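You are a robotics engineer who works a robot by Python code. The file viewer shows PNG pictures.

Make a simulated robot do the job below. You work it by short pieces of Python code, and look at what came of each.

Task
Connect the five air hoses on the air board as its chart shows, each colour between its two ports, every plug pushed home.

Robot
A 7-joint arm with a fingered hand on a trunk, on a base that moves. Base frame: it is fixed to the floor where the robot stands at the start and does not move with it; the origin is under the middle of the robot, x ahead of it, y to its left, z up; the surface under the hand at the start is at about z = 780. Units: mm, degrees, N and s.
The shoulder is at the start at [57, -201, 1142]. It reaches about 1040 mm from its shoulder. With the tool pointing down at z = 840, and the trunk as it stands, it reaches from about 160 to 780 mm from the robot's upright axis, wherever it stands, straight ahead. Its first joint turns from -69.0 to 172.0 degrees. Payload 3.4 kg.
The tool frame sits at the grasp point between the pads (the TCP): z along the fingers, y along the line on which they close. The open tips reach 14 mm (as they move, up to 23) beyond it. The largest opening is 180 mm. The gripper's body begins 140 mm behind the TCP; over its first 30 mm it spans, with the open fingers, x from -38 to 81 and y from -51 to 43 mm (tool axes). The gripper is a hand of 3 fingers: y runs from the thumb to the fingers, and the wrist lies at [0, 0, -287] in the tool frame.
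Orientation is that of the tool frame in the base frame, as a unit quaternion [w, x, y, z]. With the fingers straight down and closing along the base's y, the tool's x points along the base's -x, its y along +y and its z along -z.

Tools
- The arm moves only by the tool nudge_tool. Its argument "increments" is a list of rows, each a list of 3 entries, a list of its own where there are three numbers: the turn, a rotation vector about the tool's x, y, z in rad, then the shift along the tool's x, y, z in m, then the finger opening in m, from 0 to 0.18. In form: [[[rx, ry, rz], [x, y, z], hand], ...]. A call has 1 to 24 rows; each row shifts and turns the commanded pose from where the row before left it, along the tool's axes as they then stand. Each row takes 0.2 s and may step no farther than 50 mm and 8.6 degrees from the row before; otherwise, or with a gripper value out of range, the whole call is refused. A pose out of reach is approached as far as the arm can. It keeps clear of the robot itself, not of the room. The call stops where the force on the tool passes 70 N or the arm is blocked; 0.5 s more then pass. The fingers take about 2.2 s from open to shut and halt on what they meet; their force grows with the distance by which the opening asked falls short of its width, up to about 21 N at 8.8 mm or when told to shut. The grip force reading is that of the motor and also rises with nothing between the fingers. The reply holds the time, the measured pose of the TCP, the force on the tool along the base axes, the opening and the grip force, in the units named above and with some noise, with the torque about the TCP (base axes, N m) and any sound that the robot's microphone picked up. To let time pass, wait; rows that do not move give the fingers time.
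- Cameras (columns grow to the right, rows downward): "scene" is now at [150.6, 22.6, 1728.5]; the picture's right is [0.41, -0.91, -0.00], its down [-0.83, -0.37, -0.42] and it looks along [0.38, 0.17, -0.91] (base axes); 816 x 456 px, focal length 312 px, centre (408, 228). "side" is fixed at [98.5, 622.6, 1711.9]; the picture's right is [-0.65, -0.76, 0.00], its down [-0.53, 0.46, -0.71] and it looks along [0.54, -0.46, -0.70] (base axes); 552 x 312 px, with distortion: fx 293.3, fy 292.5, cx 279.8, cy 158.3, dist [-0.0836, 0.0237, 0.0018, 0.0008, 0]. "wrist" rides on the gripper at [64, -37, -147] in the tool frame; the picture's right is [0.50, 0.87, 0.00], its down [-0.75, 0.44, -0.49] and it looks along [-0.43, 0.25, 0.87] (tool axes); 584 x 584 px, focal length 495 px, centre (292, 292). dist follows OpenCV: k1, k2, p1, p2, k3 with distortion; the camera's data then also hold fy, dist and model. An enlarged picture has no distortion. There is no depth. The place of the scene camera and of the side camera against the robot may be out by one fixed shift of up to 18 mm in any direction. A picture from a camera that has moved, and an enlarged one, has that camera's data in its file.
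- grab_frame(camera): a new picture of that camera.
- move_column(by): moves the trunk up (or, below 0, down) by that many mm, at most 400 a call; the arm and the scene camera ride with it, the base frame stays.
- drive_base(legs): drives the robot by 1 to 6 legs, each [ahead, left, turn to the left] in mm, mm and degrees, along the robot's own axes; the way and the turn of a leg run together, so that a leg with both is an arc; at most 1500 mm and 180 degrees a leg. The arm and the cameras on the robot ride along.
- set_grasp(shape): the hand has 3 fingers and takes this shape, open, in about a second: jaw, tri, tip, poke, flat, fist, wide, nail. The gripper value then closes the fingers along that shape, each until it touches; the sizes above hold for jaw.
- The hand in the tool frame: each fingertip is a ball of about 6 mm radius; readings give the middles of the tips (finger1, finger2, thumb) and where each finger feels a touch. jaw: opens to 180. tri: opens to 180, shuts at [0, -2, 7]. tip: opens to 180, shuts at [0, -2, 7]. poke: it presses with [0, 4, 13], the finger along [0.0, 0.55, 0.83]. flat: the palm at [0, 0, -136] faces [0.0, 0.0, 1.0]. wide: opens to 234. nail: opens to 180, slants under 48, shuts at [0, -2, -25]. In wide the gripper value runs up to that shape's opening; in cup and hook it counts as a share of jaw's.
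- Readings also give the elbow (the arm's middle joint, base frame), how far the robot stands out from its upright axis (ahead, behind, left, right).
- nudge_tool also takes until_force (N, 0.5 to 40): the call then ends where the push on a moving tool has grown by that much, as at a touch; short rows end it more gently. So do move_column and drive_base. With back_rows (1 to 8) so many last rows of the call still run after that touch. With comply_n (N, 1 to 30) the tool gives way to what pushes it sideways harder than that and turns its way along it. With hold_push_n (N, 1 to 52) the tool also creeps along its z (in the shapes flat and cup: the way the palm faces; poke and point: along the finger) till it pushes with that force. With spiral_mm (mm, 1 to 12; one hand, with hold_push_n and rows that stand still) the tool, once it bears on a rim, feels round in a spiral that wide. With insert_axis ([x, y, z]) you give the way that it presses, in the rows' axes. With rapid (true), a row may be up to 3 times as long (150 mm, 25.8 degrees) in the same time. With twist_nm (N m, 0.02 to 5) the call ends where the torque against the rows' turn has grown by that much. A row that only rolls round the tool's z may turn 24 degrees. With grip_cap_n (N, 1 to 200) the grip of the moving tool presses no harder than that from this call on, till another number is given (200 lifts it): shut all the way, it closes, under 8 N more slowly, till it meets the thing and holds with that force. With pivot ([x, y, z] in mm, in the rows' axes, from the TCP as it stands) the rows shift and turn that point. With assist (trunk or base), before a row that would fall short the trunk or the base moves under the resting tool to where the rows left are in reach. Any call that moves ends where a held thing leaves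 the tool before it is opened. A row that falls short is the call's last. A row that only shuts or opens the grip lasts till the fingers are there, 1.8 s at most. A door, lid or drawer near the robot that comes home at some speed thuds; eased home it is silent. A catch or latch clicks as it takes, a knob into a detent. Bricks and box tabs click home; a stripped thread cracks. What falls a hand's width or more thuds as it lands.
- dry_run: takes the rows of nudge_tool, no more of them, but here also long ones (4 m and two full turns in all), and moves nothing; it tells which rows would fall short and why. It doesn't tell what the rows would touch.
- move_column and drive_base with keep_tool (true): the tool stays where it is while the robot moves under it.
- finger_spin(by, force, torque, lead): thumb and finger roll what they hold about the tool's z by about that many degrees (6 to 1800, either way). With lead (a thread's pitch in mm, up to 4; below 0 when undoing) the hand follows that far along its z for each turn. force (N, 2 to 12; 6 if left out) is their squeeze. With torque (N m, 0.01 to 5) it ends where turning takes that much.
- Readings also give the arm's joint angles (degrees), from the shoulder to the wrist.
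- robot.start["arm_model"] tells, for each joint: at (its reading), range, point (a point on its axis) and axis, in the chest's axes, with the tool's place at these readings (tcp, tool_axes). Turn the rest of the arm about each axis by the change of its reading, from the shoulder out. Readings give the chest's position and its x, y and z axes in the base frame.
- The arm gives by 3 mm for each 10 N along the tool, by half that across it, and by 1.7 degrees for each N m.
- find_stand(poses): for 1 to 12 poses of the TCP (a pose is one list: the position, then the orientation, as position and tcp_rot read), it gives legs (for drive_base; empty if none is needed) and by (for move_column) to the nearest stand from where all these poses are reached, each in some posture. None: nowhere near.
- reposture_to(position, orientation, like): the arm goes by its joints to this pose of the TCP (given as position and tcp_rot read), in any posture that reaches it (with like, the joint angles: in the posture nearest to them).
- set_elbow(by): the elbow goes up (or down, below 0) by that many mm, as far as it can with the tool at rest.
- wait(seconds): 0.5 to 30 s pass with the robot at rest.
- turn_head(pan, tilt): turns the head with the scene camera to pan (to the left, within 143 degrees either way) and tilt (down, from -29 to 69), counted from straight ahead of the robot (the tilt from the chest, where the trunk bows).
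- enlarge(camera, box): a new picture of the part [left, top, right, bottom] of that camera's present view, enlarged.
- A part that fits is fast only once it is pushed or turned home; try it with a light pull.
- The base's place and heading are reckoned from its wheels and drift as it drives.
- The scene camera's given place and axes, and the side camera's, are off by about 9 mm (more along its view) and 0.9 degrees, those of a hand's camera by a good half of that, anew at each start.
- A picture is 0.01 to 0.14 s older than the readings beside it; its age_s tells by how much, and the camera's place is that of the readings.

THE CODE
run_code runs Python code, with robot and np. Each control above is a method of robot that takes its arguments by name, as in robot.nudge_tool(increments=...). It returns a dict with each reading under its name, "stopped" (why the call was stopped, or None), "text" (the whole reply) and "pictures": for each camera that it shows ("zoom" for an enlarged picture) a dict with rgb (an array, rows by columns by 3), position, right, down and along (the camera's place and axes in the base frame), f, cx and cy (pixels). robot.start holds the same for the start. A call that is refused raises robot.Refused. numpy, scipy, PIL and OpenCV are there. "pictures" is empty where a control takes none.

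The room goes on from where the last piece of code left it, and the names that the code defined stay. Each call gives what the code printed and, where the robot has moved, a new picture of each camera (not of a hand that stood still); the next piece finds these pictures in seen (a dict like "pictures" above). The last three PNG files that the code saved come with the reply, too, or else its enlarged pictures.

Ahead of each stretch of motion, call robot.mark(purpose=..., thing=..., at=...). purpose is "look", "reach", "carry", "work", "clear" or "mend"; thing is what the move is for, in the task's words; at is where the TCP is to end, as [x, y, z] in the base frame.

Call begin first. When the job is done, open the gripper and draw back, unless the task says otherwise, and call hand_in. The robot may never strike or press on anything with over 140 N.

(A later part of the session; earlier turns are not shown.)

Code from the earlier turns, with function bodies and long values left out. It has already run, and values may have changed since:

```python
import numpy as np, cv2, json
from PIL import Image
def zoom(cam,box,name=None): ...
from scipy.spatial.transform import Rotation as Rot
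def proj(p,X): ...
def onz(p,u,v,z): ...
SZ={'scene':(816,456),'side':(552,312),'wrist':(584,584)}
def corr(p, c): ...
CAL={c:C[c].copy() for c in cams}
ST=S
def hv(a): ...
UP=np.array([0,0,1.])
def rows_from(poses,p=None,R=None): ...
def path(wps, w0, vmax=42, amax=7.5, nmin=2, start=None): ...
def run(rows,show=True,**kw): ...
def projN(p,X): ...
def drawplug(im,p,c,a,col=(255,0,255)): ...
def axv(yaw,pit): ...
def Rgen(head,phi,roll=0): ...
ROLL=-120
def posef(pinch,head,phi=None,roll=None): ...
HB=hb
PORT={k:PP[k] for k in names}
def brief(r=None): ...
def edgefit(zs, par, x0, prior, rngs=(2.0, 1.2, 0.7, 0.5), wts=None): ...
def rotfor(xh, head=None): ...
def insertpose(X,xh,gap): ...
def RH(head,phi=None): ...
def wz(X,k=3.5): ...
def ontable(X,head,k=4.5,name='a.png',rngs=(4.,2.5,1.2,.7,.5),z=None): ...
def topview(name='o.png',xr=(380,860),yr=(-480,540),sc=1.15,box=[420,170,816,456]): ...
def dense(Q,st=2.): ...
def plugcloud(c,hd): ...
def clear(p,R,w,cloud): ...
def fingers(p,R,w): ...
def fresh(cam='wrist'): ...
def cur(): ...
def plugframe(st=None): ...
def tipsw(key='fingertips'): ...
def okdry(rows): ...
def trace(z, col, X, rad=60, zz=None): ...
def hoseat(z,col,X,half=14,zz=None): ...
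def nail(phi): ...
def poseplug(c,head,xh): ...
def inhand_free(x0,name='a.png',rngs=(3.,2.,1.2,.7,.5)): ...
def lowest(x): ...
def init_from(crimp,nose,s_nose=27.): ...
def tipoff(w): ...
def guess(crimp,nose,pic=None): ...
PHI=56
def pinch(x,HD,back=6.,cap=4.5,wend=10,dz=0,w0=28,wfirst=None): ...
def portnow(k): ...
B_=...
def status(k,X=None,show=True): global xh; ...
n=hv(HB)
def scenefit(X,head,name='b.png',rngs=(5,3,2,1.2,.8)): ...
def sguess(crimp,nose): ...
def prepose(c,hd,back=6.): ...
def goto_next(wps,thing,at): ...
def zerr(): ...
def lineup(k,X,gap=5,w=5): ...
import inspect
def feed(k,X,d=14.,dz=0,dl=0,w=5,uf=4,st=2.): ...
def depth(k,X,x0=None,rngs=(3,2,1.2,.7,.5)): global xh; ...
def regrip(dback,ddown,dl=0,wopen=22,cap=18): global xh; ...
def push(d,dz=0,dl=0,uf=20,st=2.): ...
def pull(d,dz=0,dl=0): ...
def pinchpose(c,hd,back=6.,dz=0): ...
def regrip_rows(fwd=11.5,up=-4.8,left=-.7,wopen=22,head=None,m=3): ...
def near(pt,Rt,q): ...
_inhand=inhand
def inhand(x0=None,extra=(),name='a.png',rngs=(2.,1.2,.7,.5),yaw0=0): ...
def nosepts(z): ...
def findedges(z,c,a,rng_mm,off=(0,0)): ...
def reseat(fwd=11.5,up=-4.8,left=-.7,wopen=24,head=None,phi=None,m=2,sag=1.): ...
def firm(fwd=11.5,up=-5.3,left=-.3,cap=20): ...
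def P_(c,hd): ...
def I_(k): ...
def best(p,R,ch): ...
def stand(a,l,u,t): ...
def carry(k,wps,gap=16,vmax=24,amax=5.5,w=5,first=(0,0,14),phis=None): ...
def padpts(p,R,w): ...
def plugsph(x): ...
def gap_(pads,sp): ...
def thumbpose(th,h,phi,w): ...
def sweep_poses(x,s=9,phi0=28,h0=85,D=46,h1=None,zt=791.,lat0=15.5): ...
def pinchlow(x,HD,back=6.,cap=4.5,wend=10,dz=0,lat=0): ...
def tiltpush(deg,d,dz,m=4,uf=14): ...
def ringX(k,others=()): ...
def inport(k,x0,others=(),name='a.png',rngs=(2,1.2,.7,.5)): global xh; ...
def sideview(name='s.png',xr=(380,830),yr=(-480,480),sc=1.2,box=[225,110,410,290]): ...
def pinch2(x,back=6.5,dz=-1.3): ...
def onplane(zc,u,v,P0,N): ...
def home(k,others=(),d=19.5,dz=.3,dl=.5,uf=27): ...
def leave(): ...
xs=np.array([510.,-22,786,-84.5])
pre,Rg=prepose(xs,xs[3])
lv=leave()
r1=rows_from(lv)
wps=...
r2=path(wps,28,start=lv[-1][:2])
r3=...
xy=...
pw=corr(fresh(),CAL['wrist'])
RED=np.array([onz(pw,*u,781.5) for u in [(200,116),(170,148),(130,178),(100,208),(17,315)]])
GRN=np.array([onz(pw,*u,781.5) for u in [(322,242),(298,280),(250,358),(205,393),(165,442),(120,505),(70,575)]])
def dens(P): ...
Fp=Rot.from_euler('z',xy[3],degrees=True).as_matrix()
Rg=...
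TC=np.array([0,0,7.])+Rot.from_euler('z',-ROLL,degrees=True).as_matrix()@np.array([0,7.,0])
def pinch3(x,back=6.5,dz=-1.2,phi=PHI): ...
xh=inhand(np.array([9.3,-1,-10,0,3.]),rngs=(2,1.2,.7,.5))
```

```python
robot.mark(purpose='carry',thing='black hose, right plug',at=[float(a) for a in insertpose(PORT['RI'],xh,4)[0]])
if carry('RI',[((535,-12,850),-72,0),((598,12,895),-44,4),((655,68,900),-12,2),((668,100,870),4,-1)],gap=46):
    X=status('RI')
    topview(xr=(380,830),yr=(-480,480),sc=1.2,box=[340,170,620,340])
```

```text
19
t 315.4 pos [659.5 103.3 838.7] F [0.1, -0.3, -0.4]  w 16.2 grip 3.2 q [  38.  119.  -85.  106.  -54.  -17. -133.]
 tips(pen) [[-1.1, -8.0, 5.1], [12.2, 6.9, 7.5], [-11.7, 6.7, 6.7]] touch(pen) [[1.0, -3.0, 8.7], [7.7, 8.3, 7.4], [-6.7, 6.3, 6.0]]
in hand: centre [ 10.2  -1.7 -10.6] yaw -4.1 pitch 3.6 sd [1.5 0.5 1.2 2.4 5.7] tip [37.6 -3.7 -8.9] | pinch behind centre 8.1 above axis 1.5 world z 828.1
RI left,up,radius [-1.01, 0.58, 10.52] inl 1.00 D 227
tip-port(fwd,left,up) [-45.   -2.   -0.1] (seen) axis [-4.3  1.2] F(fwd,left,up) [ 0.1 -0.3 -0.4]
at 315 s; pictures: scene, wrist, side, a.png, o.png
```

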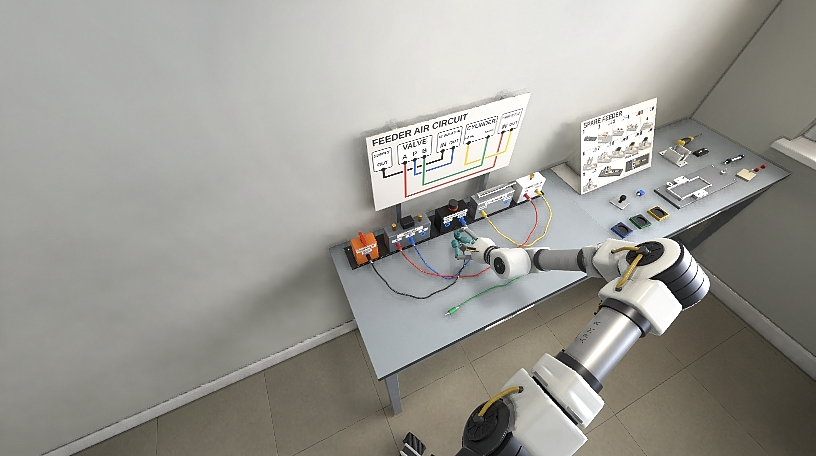

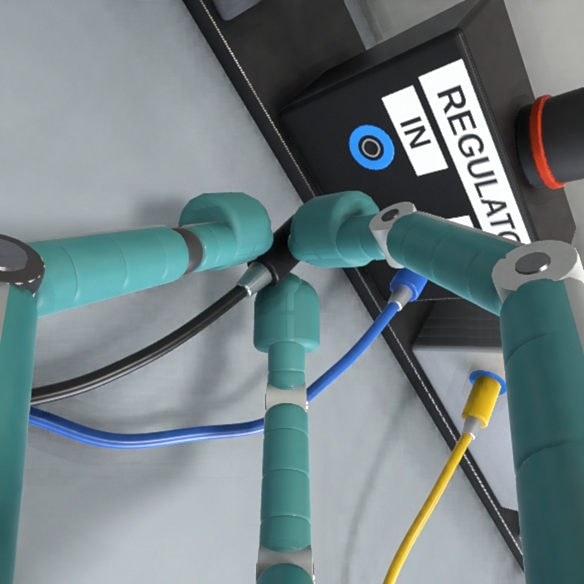

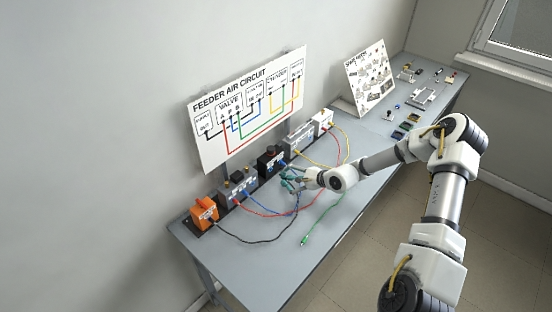

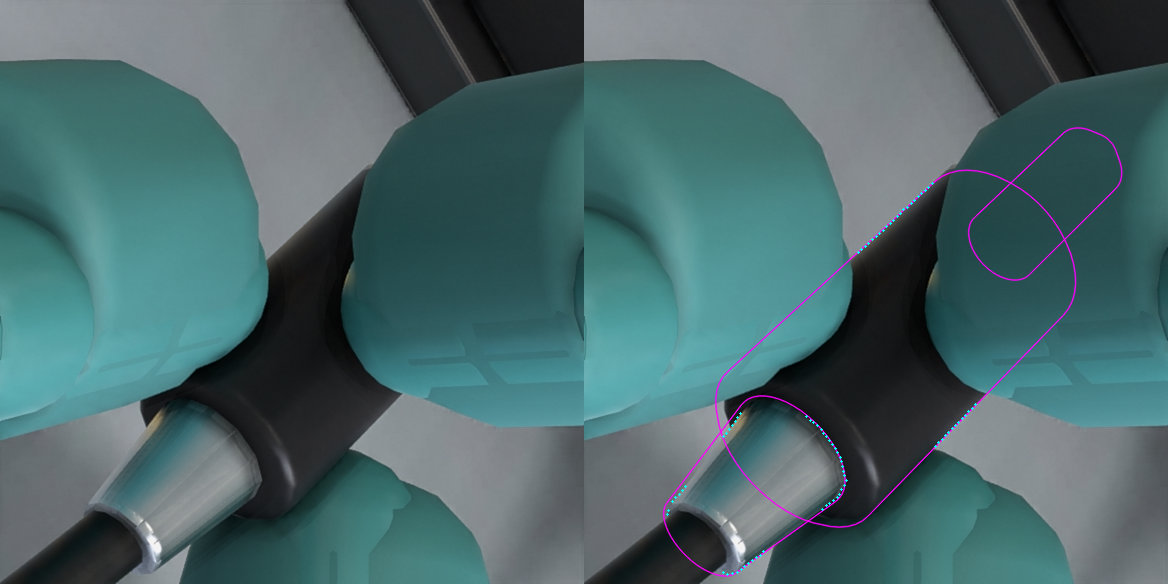

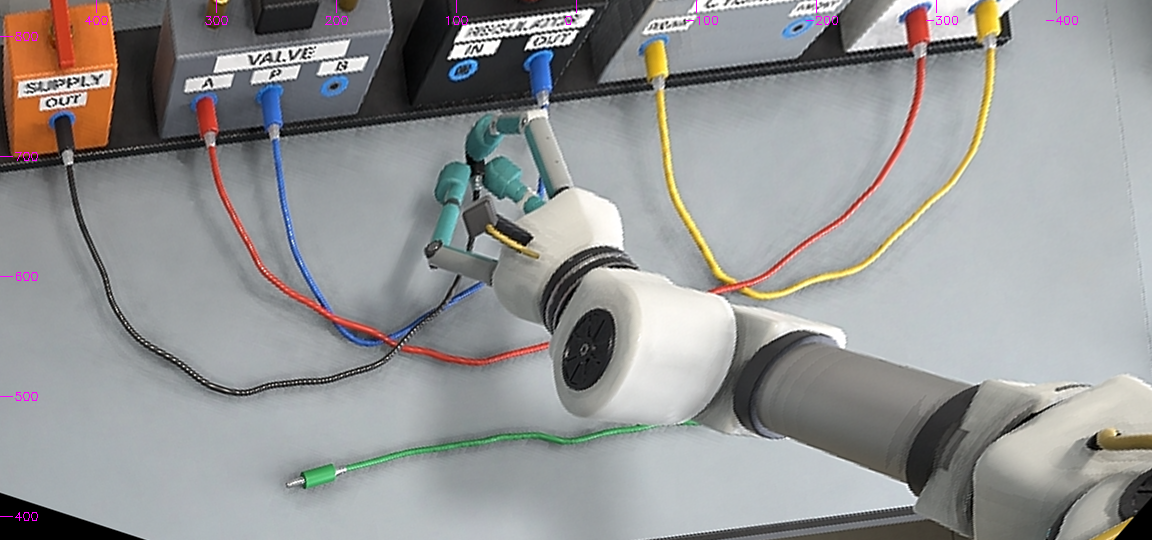

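```python
p,F=plugframe();c=p+F@xh[:3]
def zat(cam,X,hw):
    pc=corr(fresh(cam),CAL[cam]);u,v=proj(pc,X);W,H=SZ[cam];hh=hw*H/W
    return corr(zoom(cam,[int(u-hw),int(v-hh),int(u+hw),int(v+hh)]),CAL[cam])
zs=zat('scene',c,30);zd=zat('side',c,24)
for z,nm in ((zs,'c.png'),(zd,'s.png')):
    im=np.ascontiguousarray(z['rgb']).copy();im2=im.copy();drawplug(im2,z,c,F@axv(xh[3],xh[4]));Image.fromarray(np.vstack([im,im2])).save(nm)
zw=zoom('wrist',[270,195,330,255]);Image.fromarray(zw['rgb']).save('w.png')
```

```text
at 315 s; pictures: c.png, s.png, w.png
```

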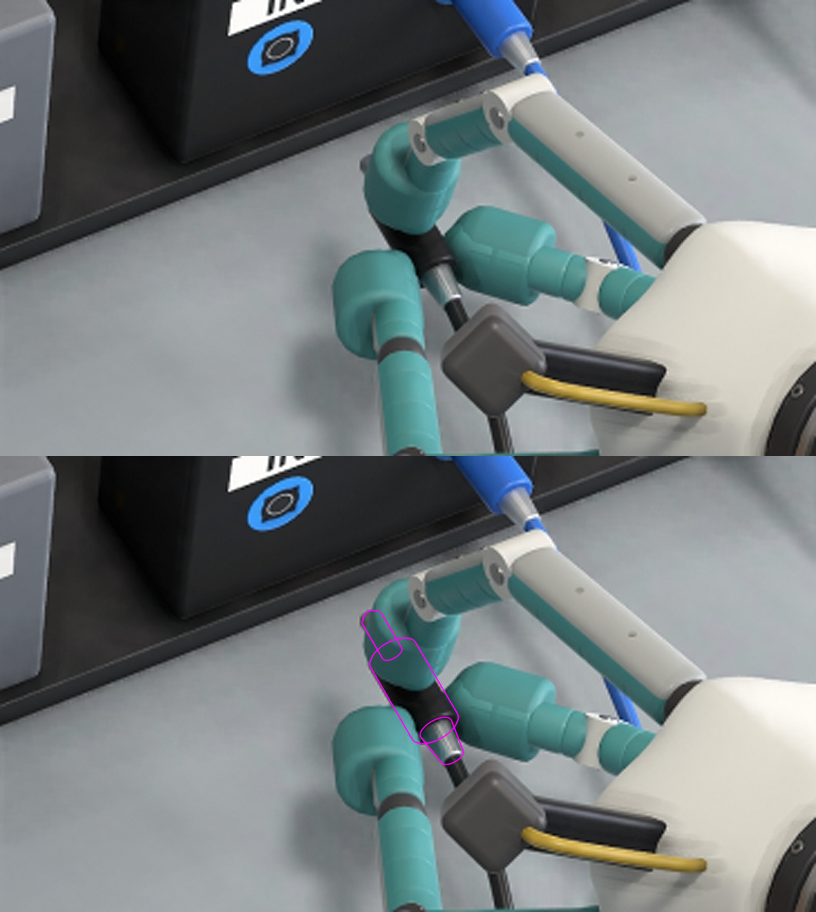

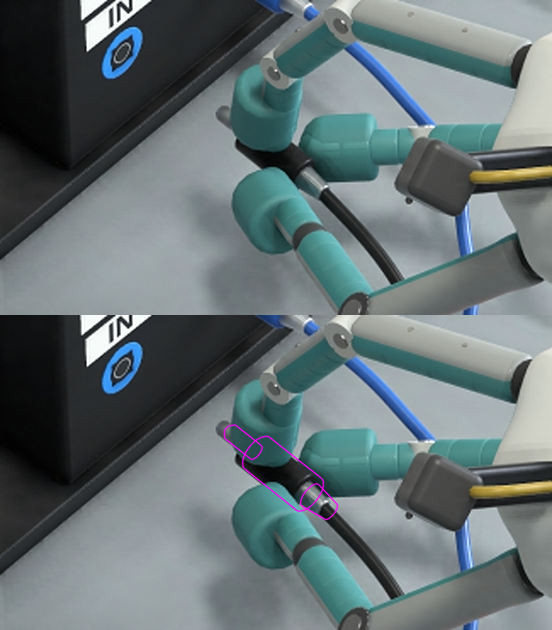

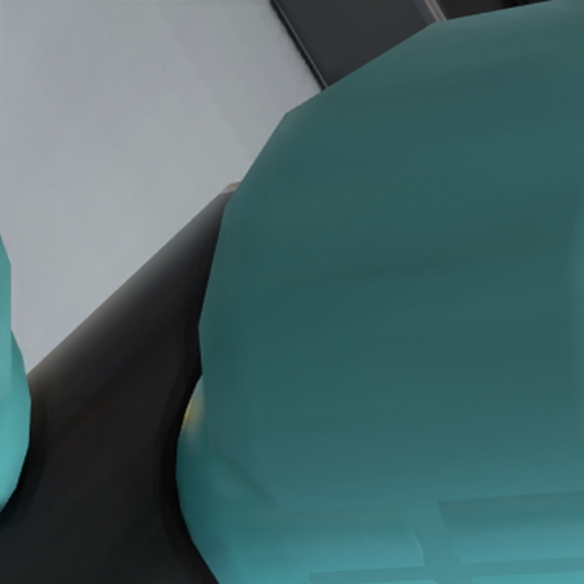

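```python
zs['off']=np.array([0.,-2]);zd['off']=np.array([-8.,-4.])
for x0 in ([10.4,-1.7,-10.6,-3,6],[10.8,-1.7,-10.4,-2,9],[10,-1.7,-10.6,-4,3]):
    xx=_inhand(np.array(x0,float),extra=(zs,zd),rngs=(1.5,1.2,.8,.6))
```

```text
in hand: centre [ 10.8  -1.8 -10.7] yaw -3.1 pitch 5.9 sd [0.8 0.5 1.  0.4 0.5] tip [38.2 -3.3 -7.9] | pinch behind centre 8.6 above axis 2.0 world z 828.0
in hand: centre [ 10.7  -1.8 -10.6] yaw -3.2 pitch 5.8 sd [0.8 0.5 1.  0.4 0.5] tip [38.1 -3.3 -7.8] | pinch behind centre 8.6 above axis 1.9 world z 828.1
in hand: centre [ 10.9  -1.8 -10.8] yaw -3.1 pitch 5.8 sd [0.8 0.5 1.  0.4 0.5] tip [38.3 -3.3 -8. ] | pinch behind centre 8.7 above axis 2.1 world z 827.9
at 315 s; pictures: none, as the robot has not moved
```

```python
xh=xx.copy()
robot.mark(purpose='work',thing='black hose plug into REGULATOR IN',at=[float(a) for a in insertpose(X,xh,-14)[0]])
pi,Ri=insertpose(X,xh,4.5);p,R=cur()
rows=path([((p+pi)/2+5*UP+3*n,Ri,5),(pi,Ri,5)],5,vmax=14,amax=4);run(rows,False);brief()
p,F=plugframe();c=p+F@xh[:3]
zs=zat('scene',c,30);zd=zat('side',c,24);zs['off']=np.array([0.,-2]);zd['off']=np.array([-8.,-4.])
xx=_inhand(xh,extra=(zs,zd),rngs=(1.5,1.2,.8,.6),name='b.png')
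Xk,pk,Rk=ringX('RI');Fk=Rk@Rgen(0,PHI,ROLL).T
for x in (xh,xx):print('tip-port',B_.T@(pk+Fk@(x[:3]+27.6*axv(x[3],x[4]))-Xk),np.degrees(B_.T@Fk@axv(x[3],x[4]))[1:])
```

```text
t 317.6 pos [698.  106.3 841.5] F [-0.6, 0.1, -0.8]  w 15.9 grip 3.4 q [  44.  115.  -82.   97.  -59.   -2. -131.]
 tips(pen) [[-0.7, -9.1, 6.0], [11.8, 6.5, 5.7], [-11.7, 6.7, 6.7]] touch(pen) [[0.1, -4.4, 10.5], [6.5, 6.5, 6.3], [-6.6, 6.5, 5.7]]
in hand: centre [10.7 -1.3 -9.3] yaw -2.2 pitch 6.5 sd [0.9 0.5 1.1 0.4 0.6] tip [38.1 -2.3 -6.2] | pinch behind centre 9.1 above axis 1.5 world z 830.8
RI left,up,radius [-0.2, 0.7, 10.6] inl 0.84 D 198
tip-port [-4.4 -0.5 -0.8] [ 0.1 -0.2]
tip-port [-4.5  0.5  1.1] [0.9 0.5]
at 318 s; pictures: scene, wrist, side
```

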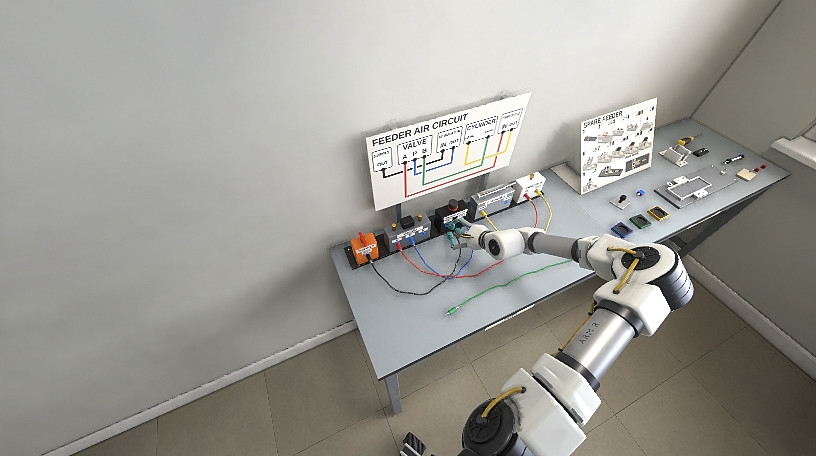

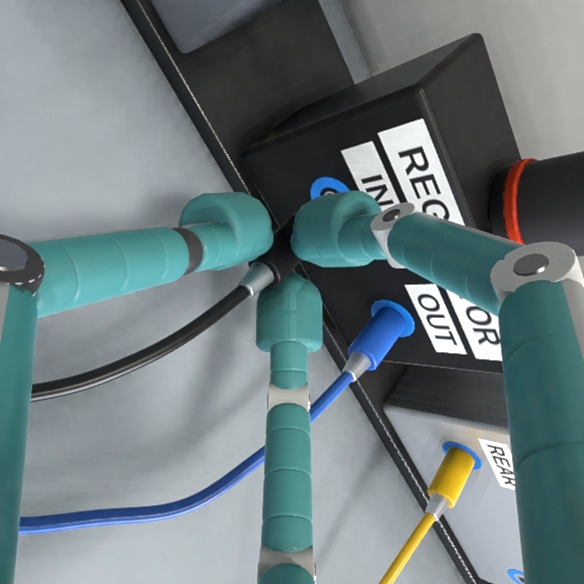

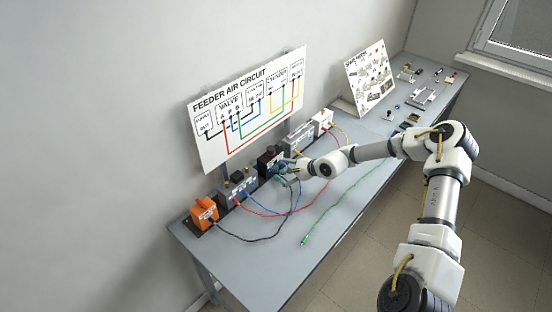

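```python
xh=(xh+xx)/2;X=Xk
feed('RI',X,13.,dz=0,dl=0,uf=5.5,st=2)
def multi(x0,name='b.png',rngs=(2,1.5,1.2,.8,.6)):
    p,F=plugframe();c=p+F@x0[:3];zs=zat('scene',c,30);zd=zat('side',c,24);zs['off']=np.array([0.,-2]);zd['off']=np.array([-8.,-4.])
    return _inhand(np.array(x0,float),(zs,zd),name,rngs,0)
xx=multi(xh-[1.5,0,0,0,0]);p,F=plugframe();print('tip-port',B_.T@(p+F@(xx[:3]+27.6*axv(xx[3],xx[4]))-X))
im=Image.open('b.png');print(im.size);im.resize((im.width*2//3,im.height*2//3)).save('b.png')
```

```text
t 319.2 pos [710.3 108.9 841.7] F [-1.9, -1.1, -0.2]  w 15.9 grip 2.9 q [  43.  113.  -79.   95.  -59.   -1. -130.]
 tips(pen) [[0.2, -8.1, 6.2], [11.9, 8.0, 6.7], [-11.7, 6.7, 6.7]] touch(pen) [None, [7.6, 7.2, 6.6], [-6.4, 6.8, 5.9]]
moved [12.6 -0.8  0.8]
in hand: centre [10.1 -0.4 -9.1] yaw -0.2 pitch 11.8 sd [0.9 0.6 1.2 0.5 0.7] tip [37.1 -0.6 -3.5] | pinch behind centre 8.6 above axis 1.1 world z 831.7
tip-port [7.3 1.3 4.5]
(3236, 584)
at 319 s; pictures: scene, wrist, side
```

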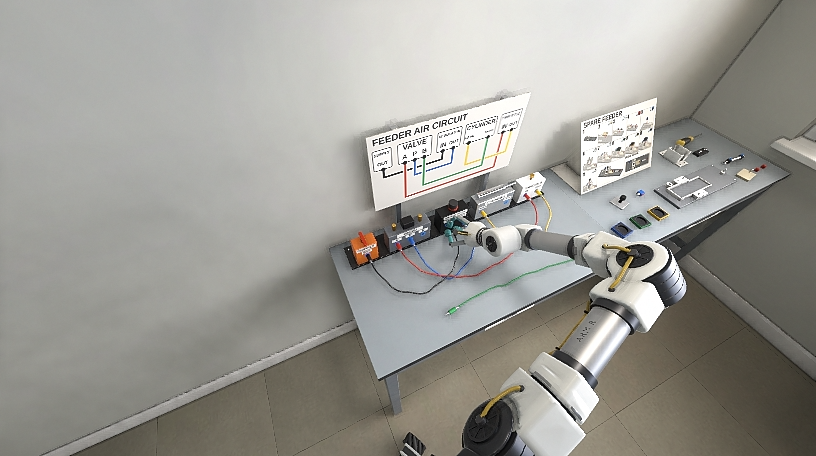

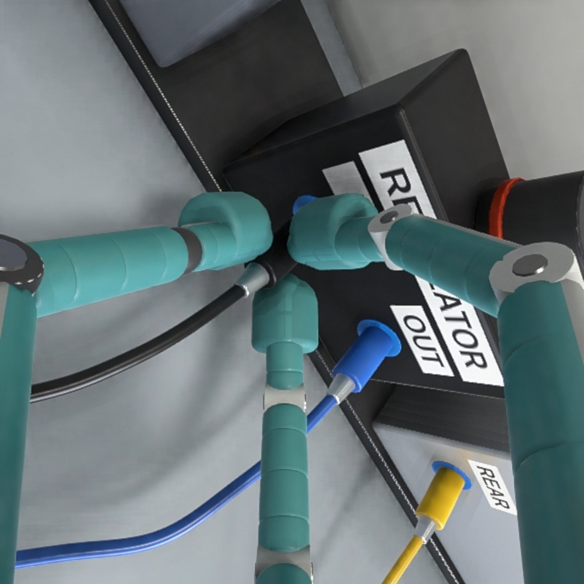

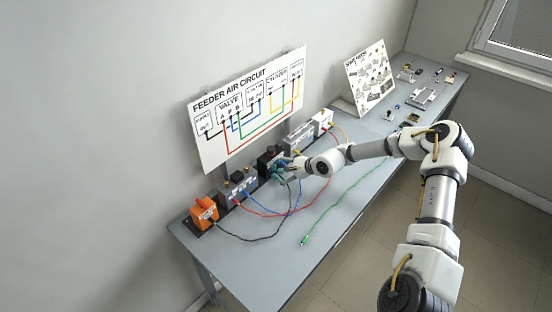

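```python
import inspect
a=zat('side',X-10*n,22);b=zat('scene',X-10*n,26);c=zoom('wrist',[200,170,350,320])
def g(im,h=600,gam=.55):
    im=np.array(Image.fromarray(im).resize((int(im.shape[1]*h/im.shape[0]),h),Image.LANCZOS));return (255*(im/255.)**gam).astype(np.uint8)
Image.fromarray(np.hstack([g(a['rgb'],450),g(b['rgb'],450)])).save('a.png');Image.fromarray(g(c['rgb'],800)).save('b.png')
Image.fromarray(fresh('wrist')['rgb']).save('c.png')
print(X,xh)
```

```text
[739.3 111.9 829.9] [ 10.8  -1.5 -10.1  -2.6   6.2]
at 319 s; pictures: a.png, b.png, c.png
```

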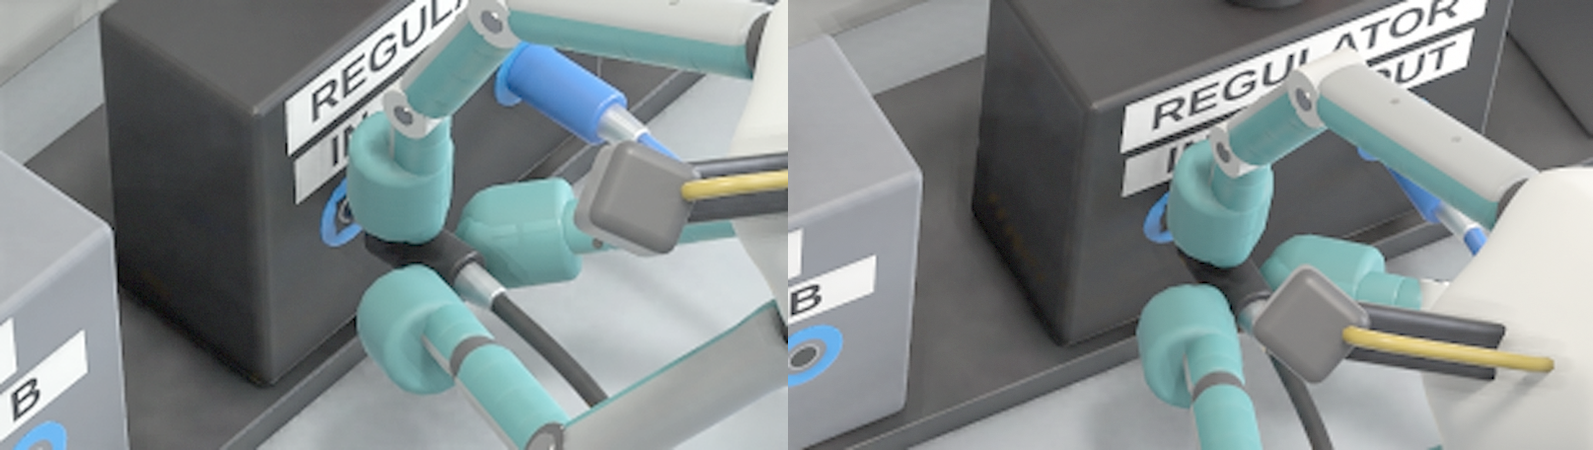

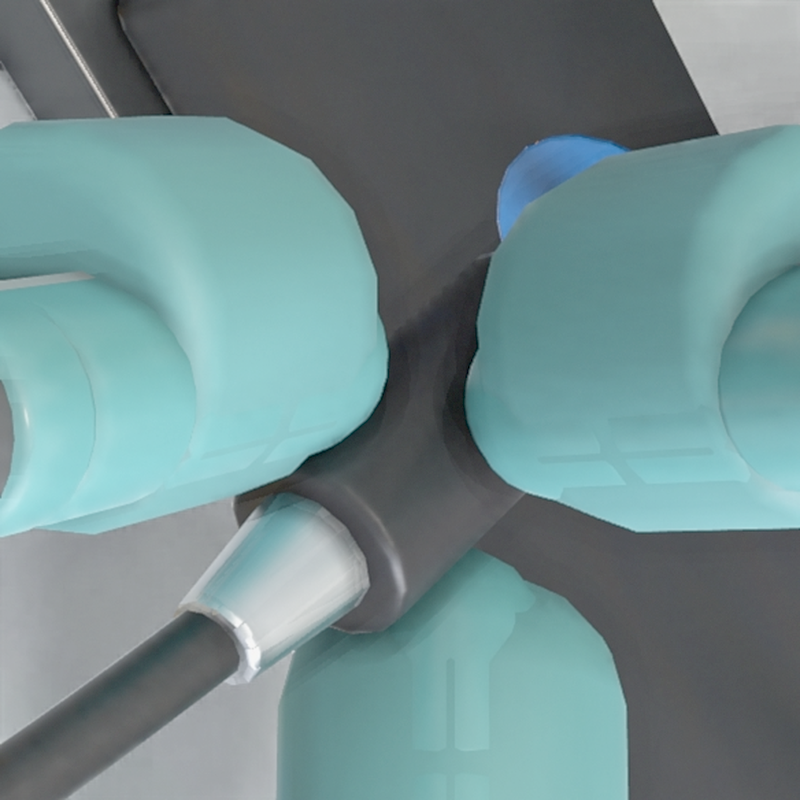

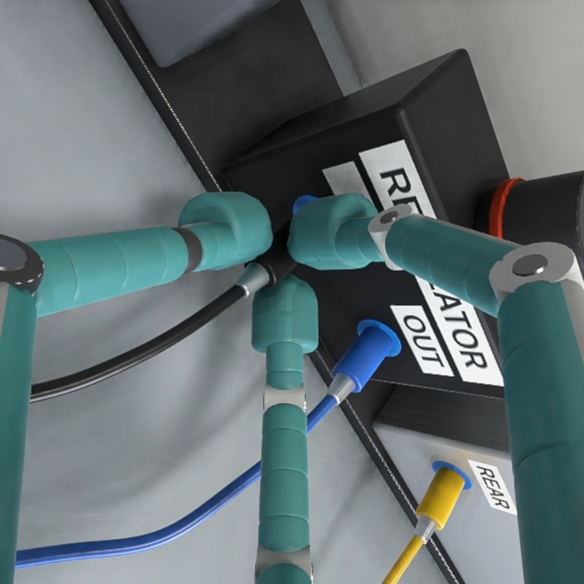

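```python
import cv2
def ovl(z,x,S=1):
    im=np.ascontiguousarray(g(z['rgb'],z['rgb'].shape[0]*S));p,F=plugframe();c=p+F@x[:3];a=F@axv(x[3],x[4])
    e1=np.cross(a,UP);e1/=np.linalg.norm(e1);e2=np.cross(a,e1)
    for s,r,col in ((-13.4,7,(255,0,0)),(13.4,7,(255,0,0)),(27.6,3,(0,255,0))):
        for t in np.linspace(0,2*np.pi,24,endpoint=False):
            u,v=proj(z,c+s*a+r*(np.cos(t)*e1+np.sin(t)*e2));cv2.circle(im,(int(u*S),int(v*S)),1,col,-1)
    for t in np.linspace(0,2*np.pi,36,endpoint=False):
        u,v=proj(z,X+9*(np.cos(t)*B_[:,1]+np.sin(t)*UP));cv2.circle(im,(int(u*S),int(v*S)),1,(255,255,0),-1)
    return im
a=zat('side',X-12*n,11);b=zat('scene',X-12*n,13)
x1=xh.copy();x1[0]-=1.3
print(a['rgb'].shape,b['rgb'].shape)
Image.fromarray(np.vstack([g(a['rgb'],a['rgb'].shape[0]*2),ovl(a,x1,2)])).save('a.png')
Image.fromarray(ovl(corr(c,CAL['wrist']),x1,2)).save('b.png')
p,F=plugframe();print(B_.T@(p+F@(x1[:3]+27.6*axv(x1[3],x1[4]))-X))
```

```text
(315, 552, 3) (456, 816, 3)
[ 6.9 -0.9  1. ]
at 319 s; pictures: a.png, b.png
```

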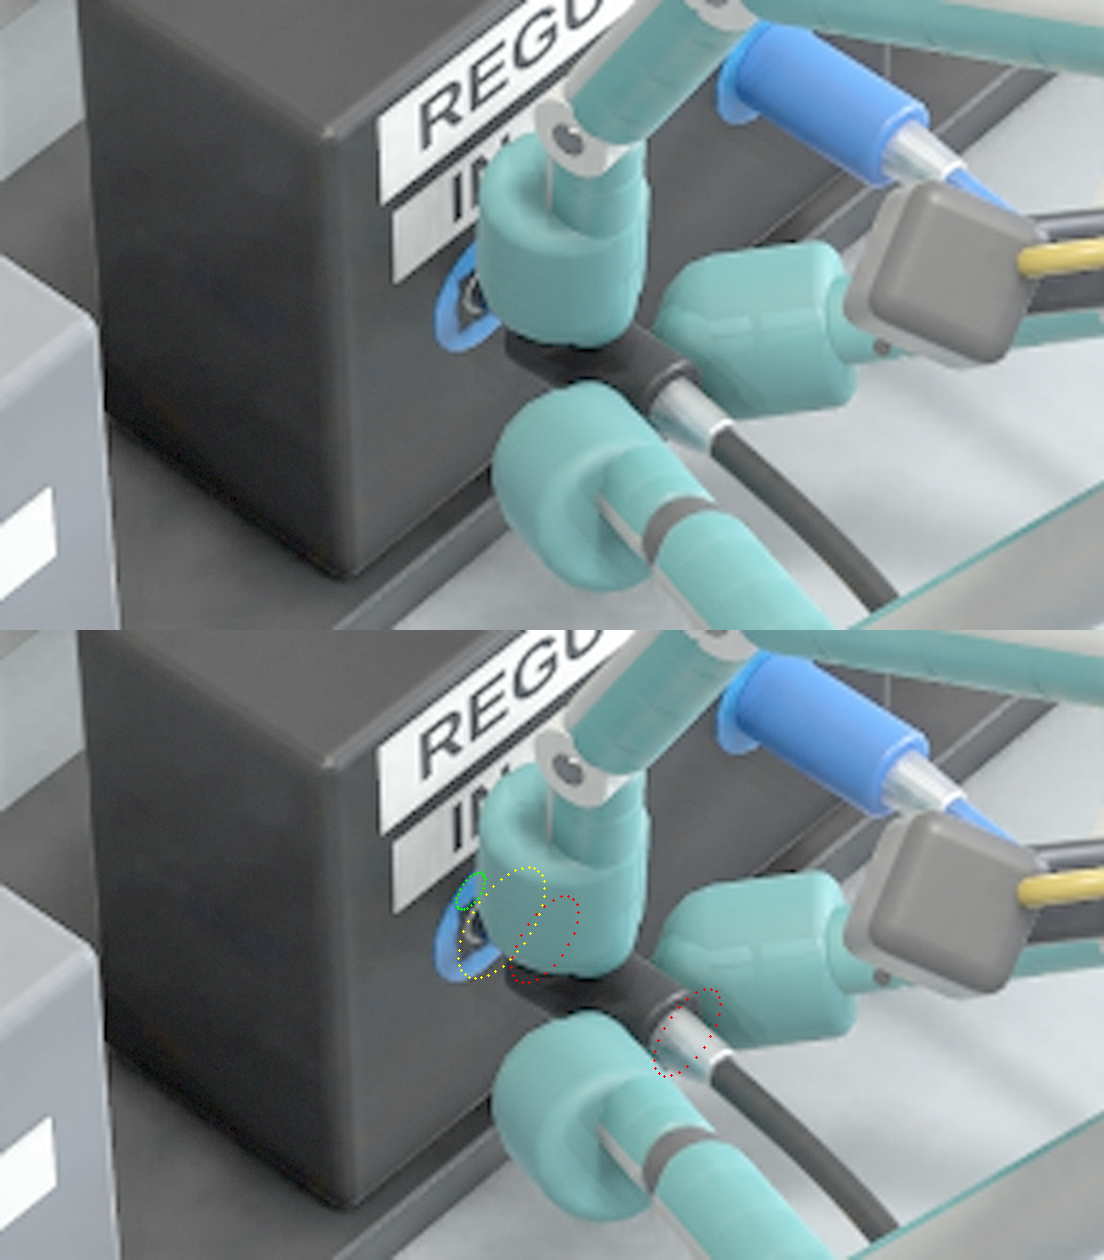

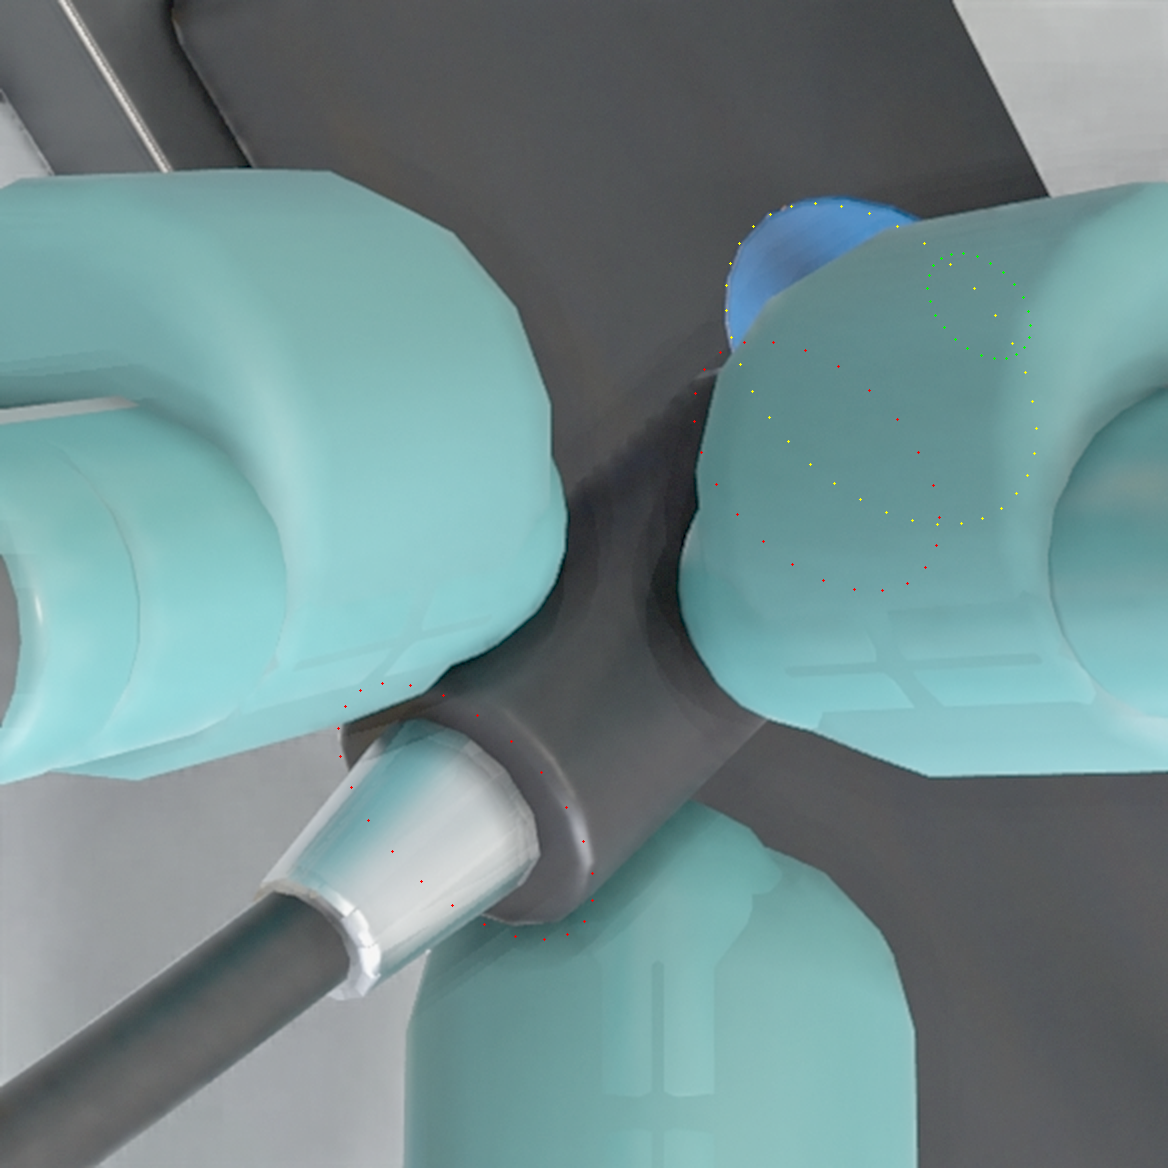

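```python
xh=xh.copy();xh[0]-=1.0
feed('RI',X,2.,uf=3.5,st=1.)
print(B_.T@np.array(ST['contact_force']))
c=zoom('wrist',[200,170,350,320]);Image.fromarray(ovl(corr(c,CAL['wrist']),xh,1)).save('b.png')
a=zat('side',X-12*n,11);Image.fromarray(np.vstack([g(a['rgb'],a['rgb'].shape[0]*2),ovl(a,xh,2)])).save('a.png')
p,F=plugframe();print(B_.T@(p+F@(xh[:3]+27.6*axv(xh[3],xh[4]))-X))
```

```text
t 320.1 pos [712.3 109.5 841.4] F [-3.8, -0.1, 0.3]  w 14.7 grip 4.7 q [  43.  113.  -79.   94.  -59.   -0. -130.]
 tips(pen) [[-0.5, -5.3, 4.9], [12.8, 6.7, 6.3], [-10.6, 5.9, 6.8]] touch(pen) [[-0.2, -1.1, 7.9], [7.9, 6.7, 6.9], [-6.3, 6.9, 6.9]]
moved [1.4 1.  1. ]
[-3.8  0.4  0.3]
[8.6 0.  2. ]
at 320 s; pictures: scene, wrist, side, b.png, a.png
```

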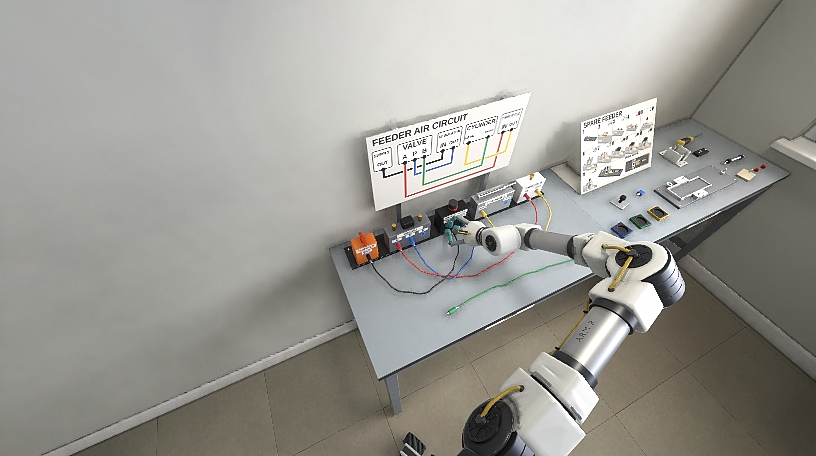

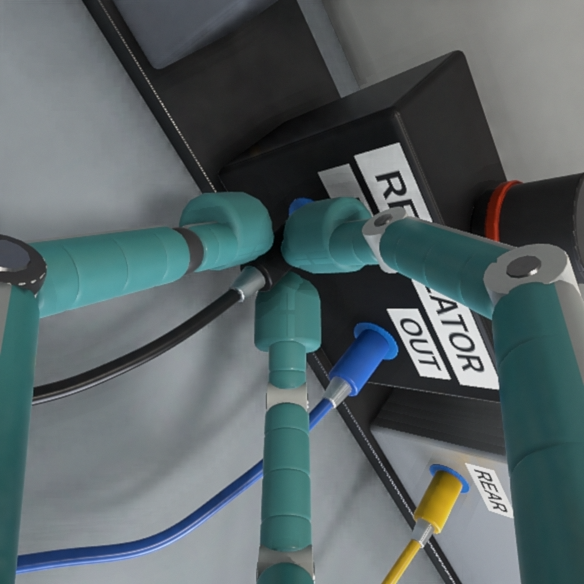

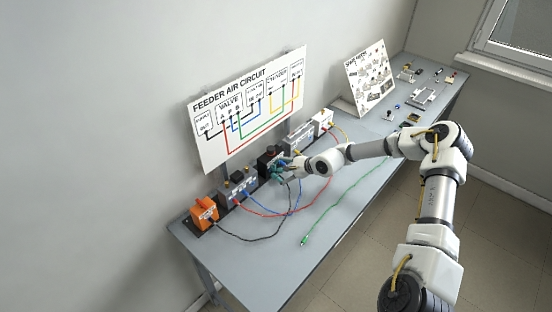

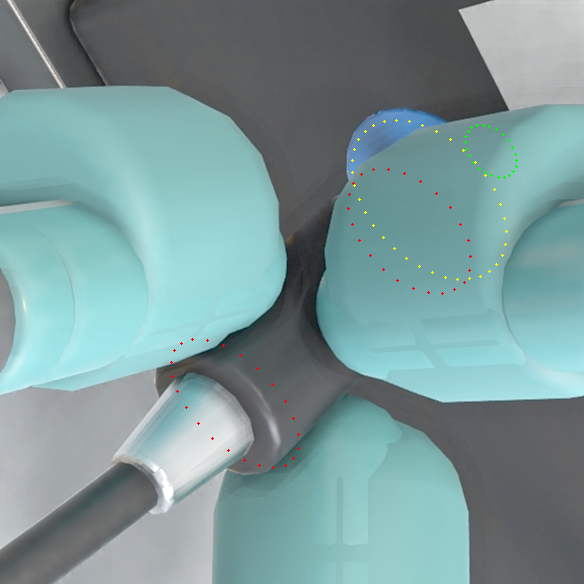

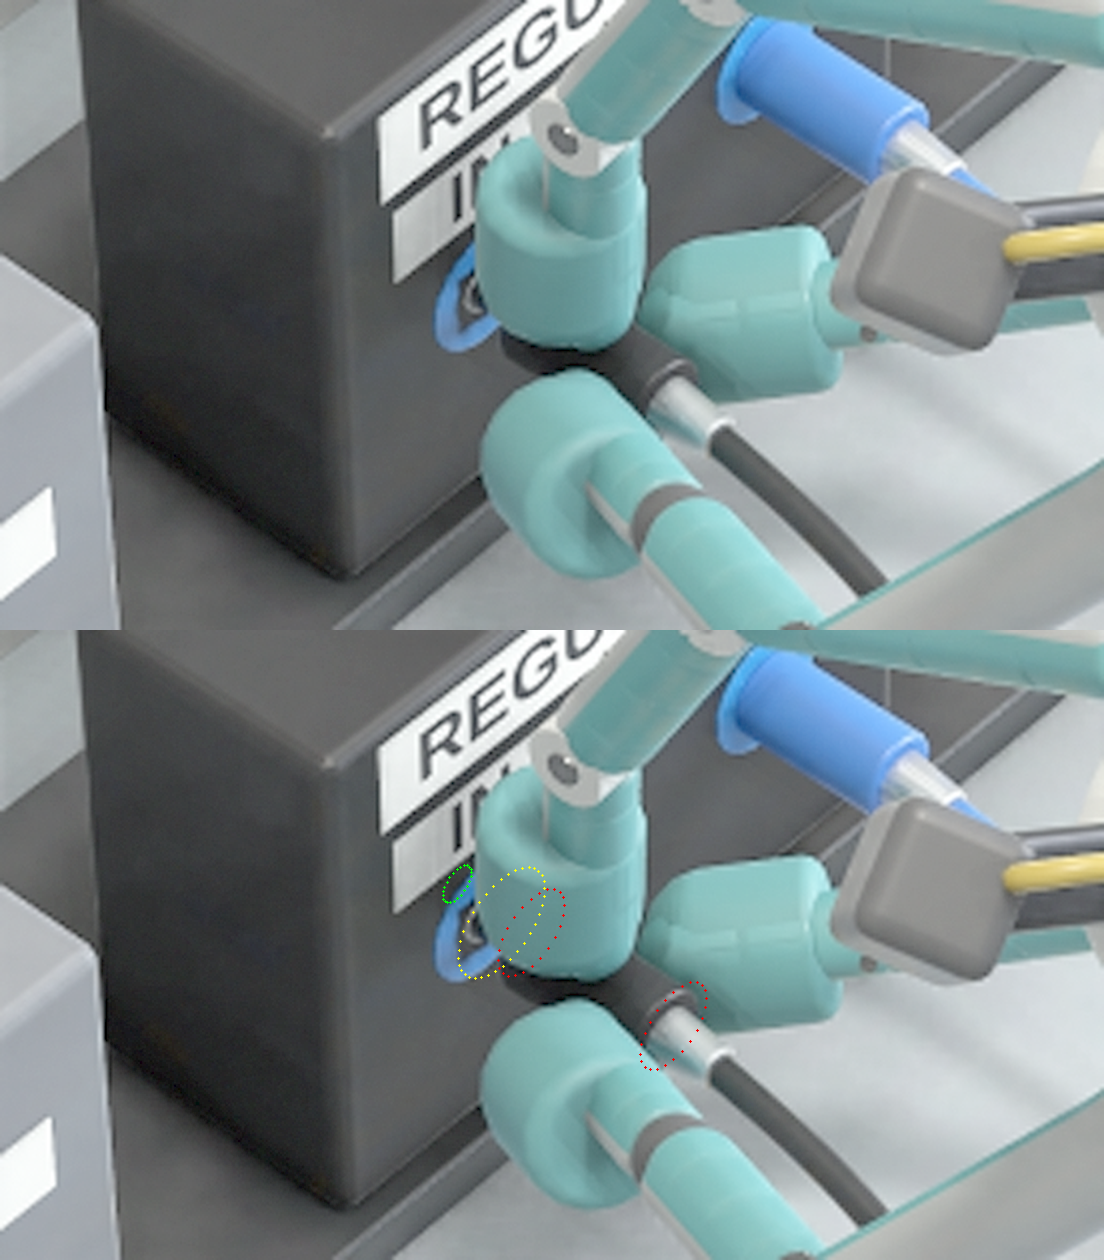

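```python
xk=xh.copy();xk[0]-=1.2
xt=inhand(xk,rngs=(1.2,.7,.5));print(xt)
```

```text
in hand: centre [  9.1  -1.2 -12.1] yaw -1.5 pitch 7.1 sd [1.  0.8 1.4 2.2 2.3] tip [36.4 -2.  -8.7] | pinch behind centre 6.7 above axis 4.1 world z 829.9
[  9.1  -1.2 -12.1  -1.5   7.1]
at 320 s; pictures: a.png
```

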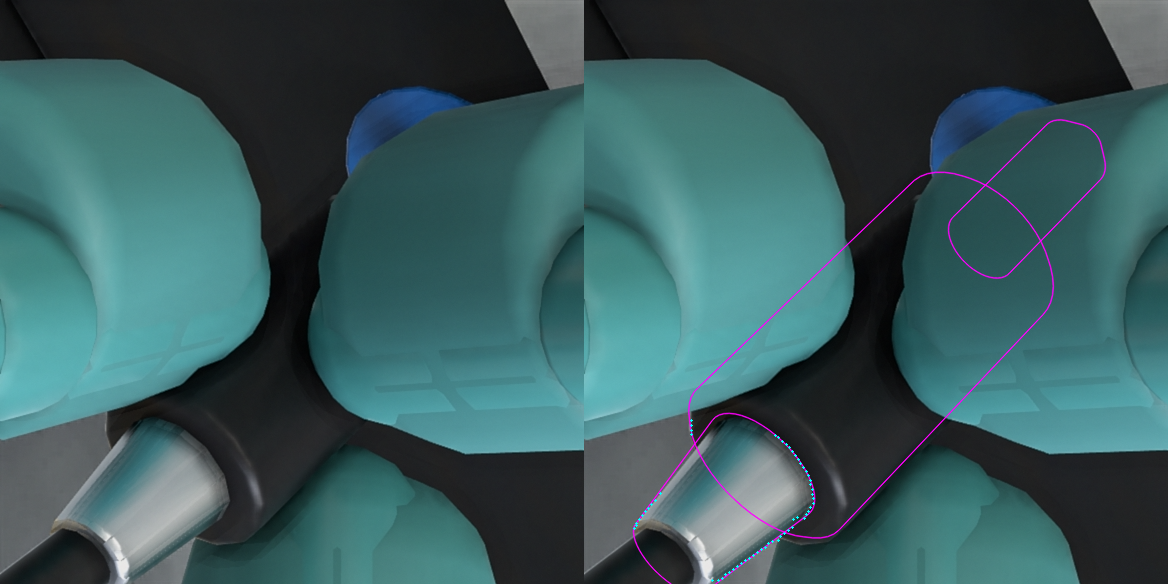

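```python
xh=xt.copy()
p,F=plugframe();print('tip-port',B_.T@(p+F@(xh[:3]+27.6*axv(xh[3],xh[4]))-X))
rows,pg,Rg=reseat(fwd=13,up=-3.2,left=-.2,phi=PHI+1,m=3)
print(okdry(rows),np.round([r[1] for r in rows],4),np.round([r[0] for r in rows],3))
```

```text
tip-port [7.6 0.8 0.4]
pinch point moves [-4.3 -0.3 -9.3]
True [[ 0.  0.  0.]
 [-0. -0.  0.]
 [-0. -0.  0.]
 [-0. -0.  0.]] [[ 0.  0.  0.]
 [-0.  0.  0.]
 [-0.  0.  0.]
 [-0.  0.  0.]]
at 320 s; pictures: scene, wrist, side
```

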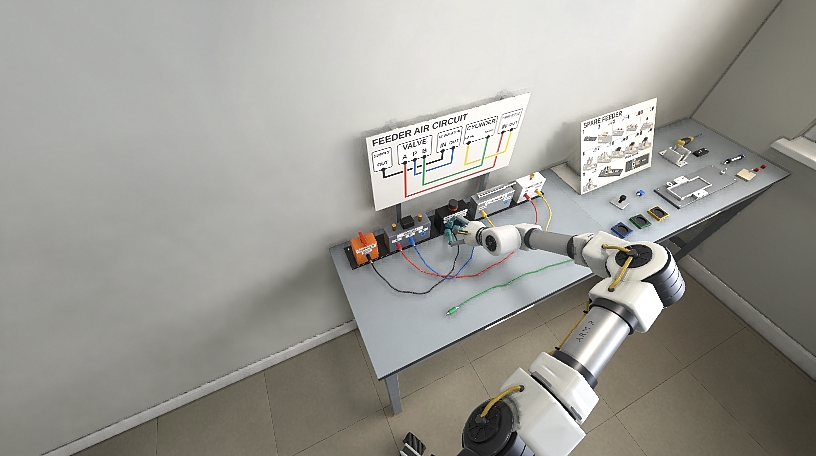

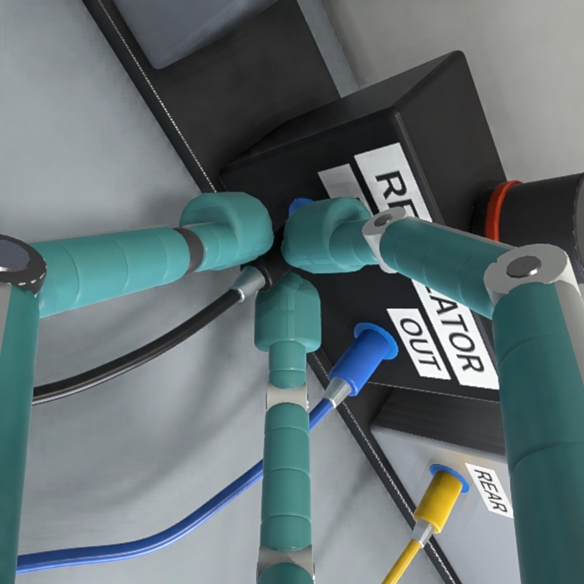

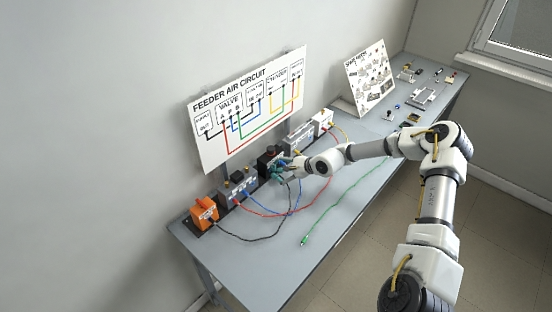

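```python
rows,pg,Rg=reseat(fwd=13,up=-4.0,left=-.2,phi=PHI+1,m=3)
run(rows,False);brief()
depth('RI',X,[12,-.7,-6.5,2,5])
```

```text
pinch point moves [-4.3 -0.3 -8.5]
t 322.0 pos [708.6 108.  834. ] F [-1.0, 0.1, 0.4]  w 24.5 grip 0.0 q [  35.  113.  -81.   99.  -53.  -18. -132.]
 tips(pen) [[-0.4, -18.6, 7.2], [15.9, 10.0, 8.2], [-15.4, 8.4, 7.0]] touch(pen) []
in hand: centre [11.6 -1.  -7.8] yaw -1.2 pitch 3.8 sd [0.6 0.3 0.6 0.4 0.7] tip [39.2 -1.6 -6. ] | pinch behind centre 10.7 above axis -3.4 world z 825.2
tip-port [ 7.7 -1.3 -2.5] axis [-1.5  4.6] F [-1.   0.2  0.4]
at 322 s; pictures: scene, wrist, side, a.png
```

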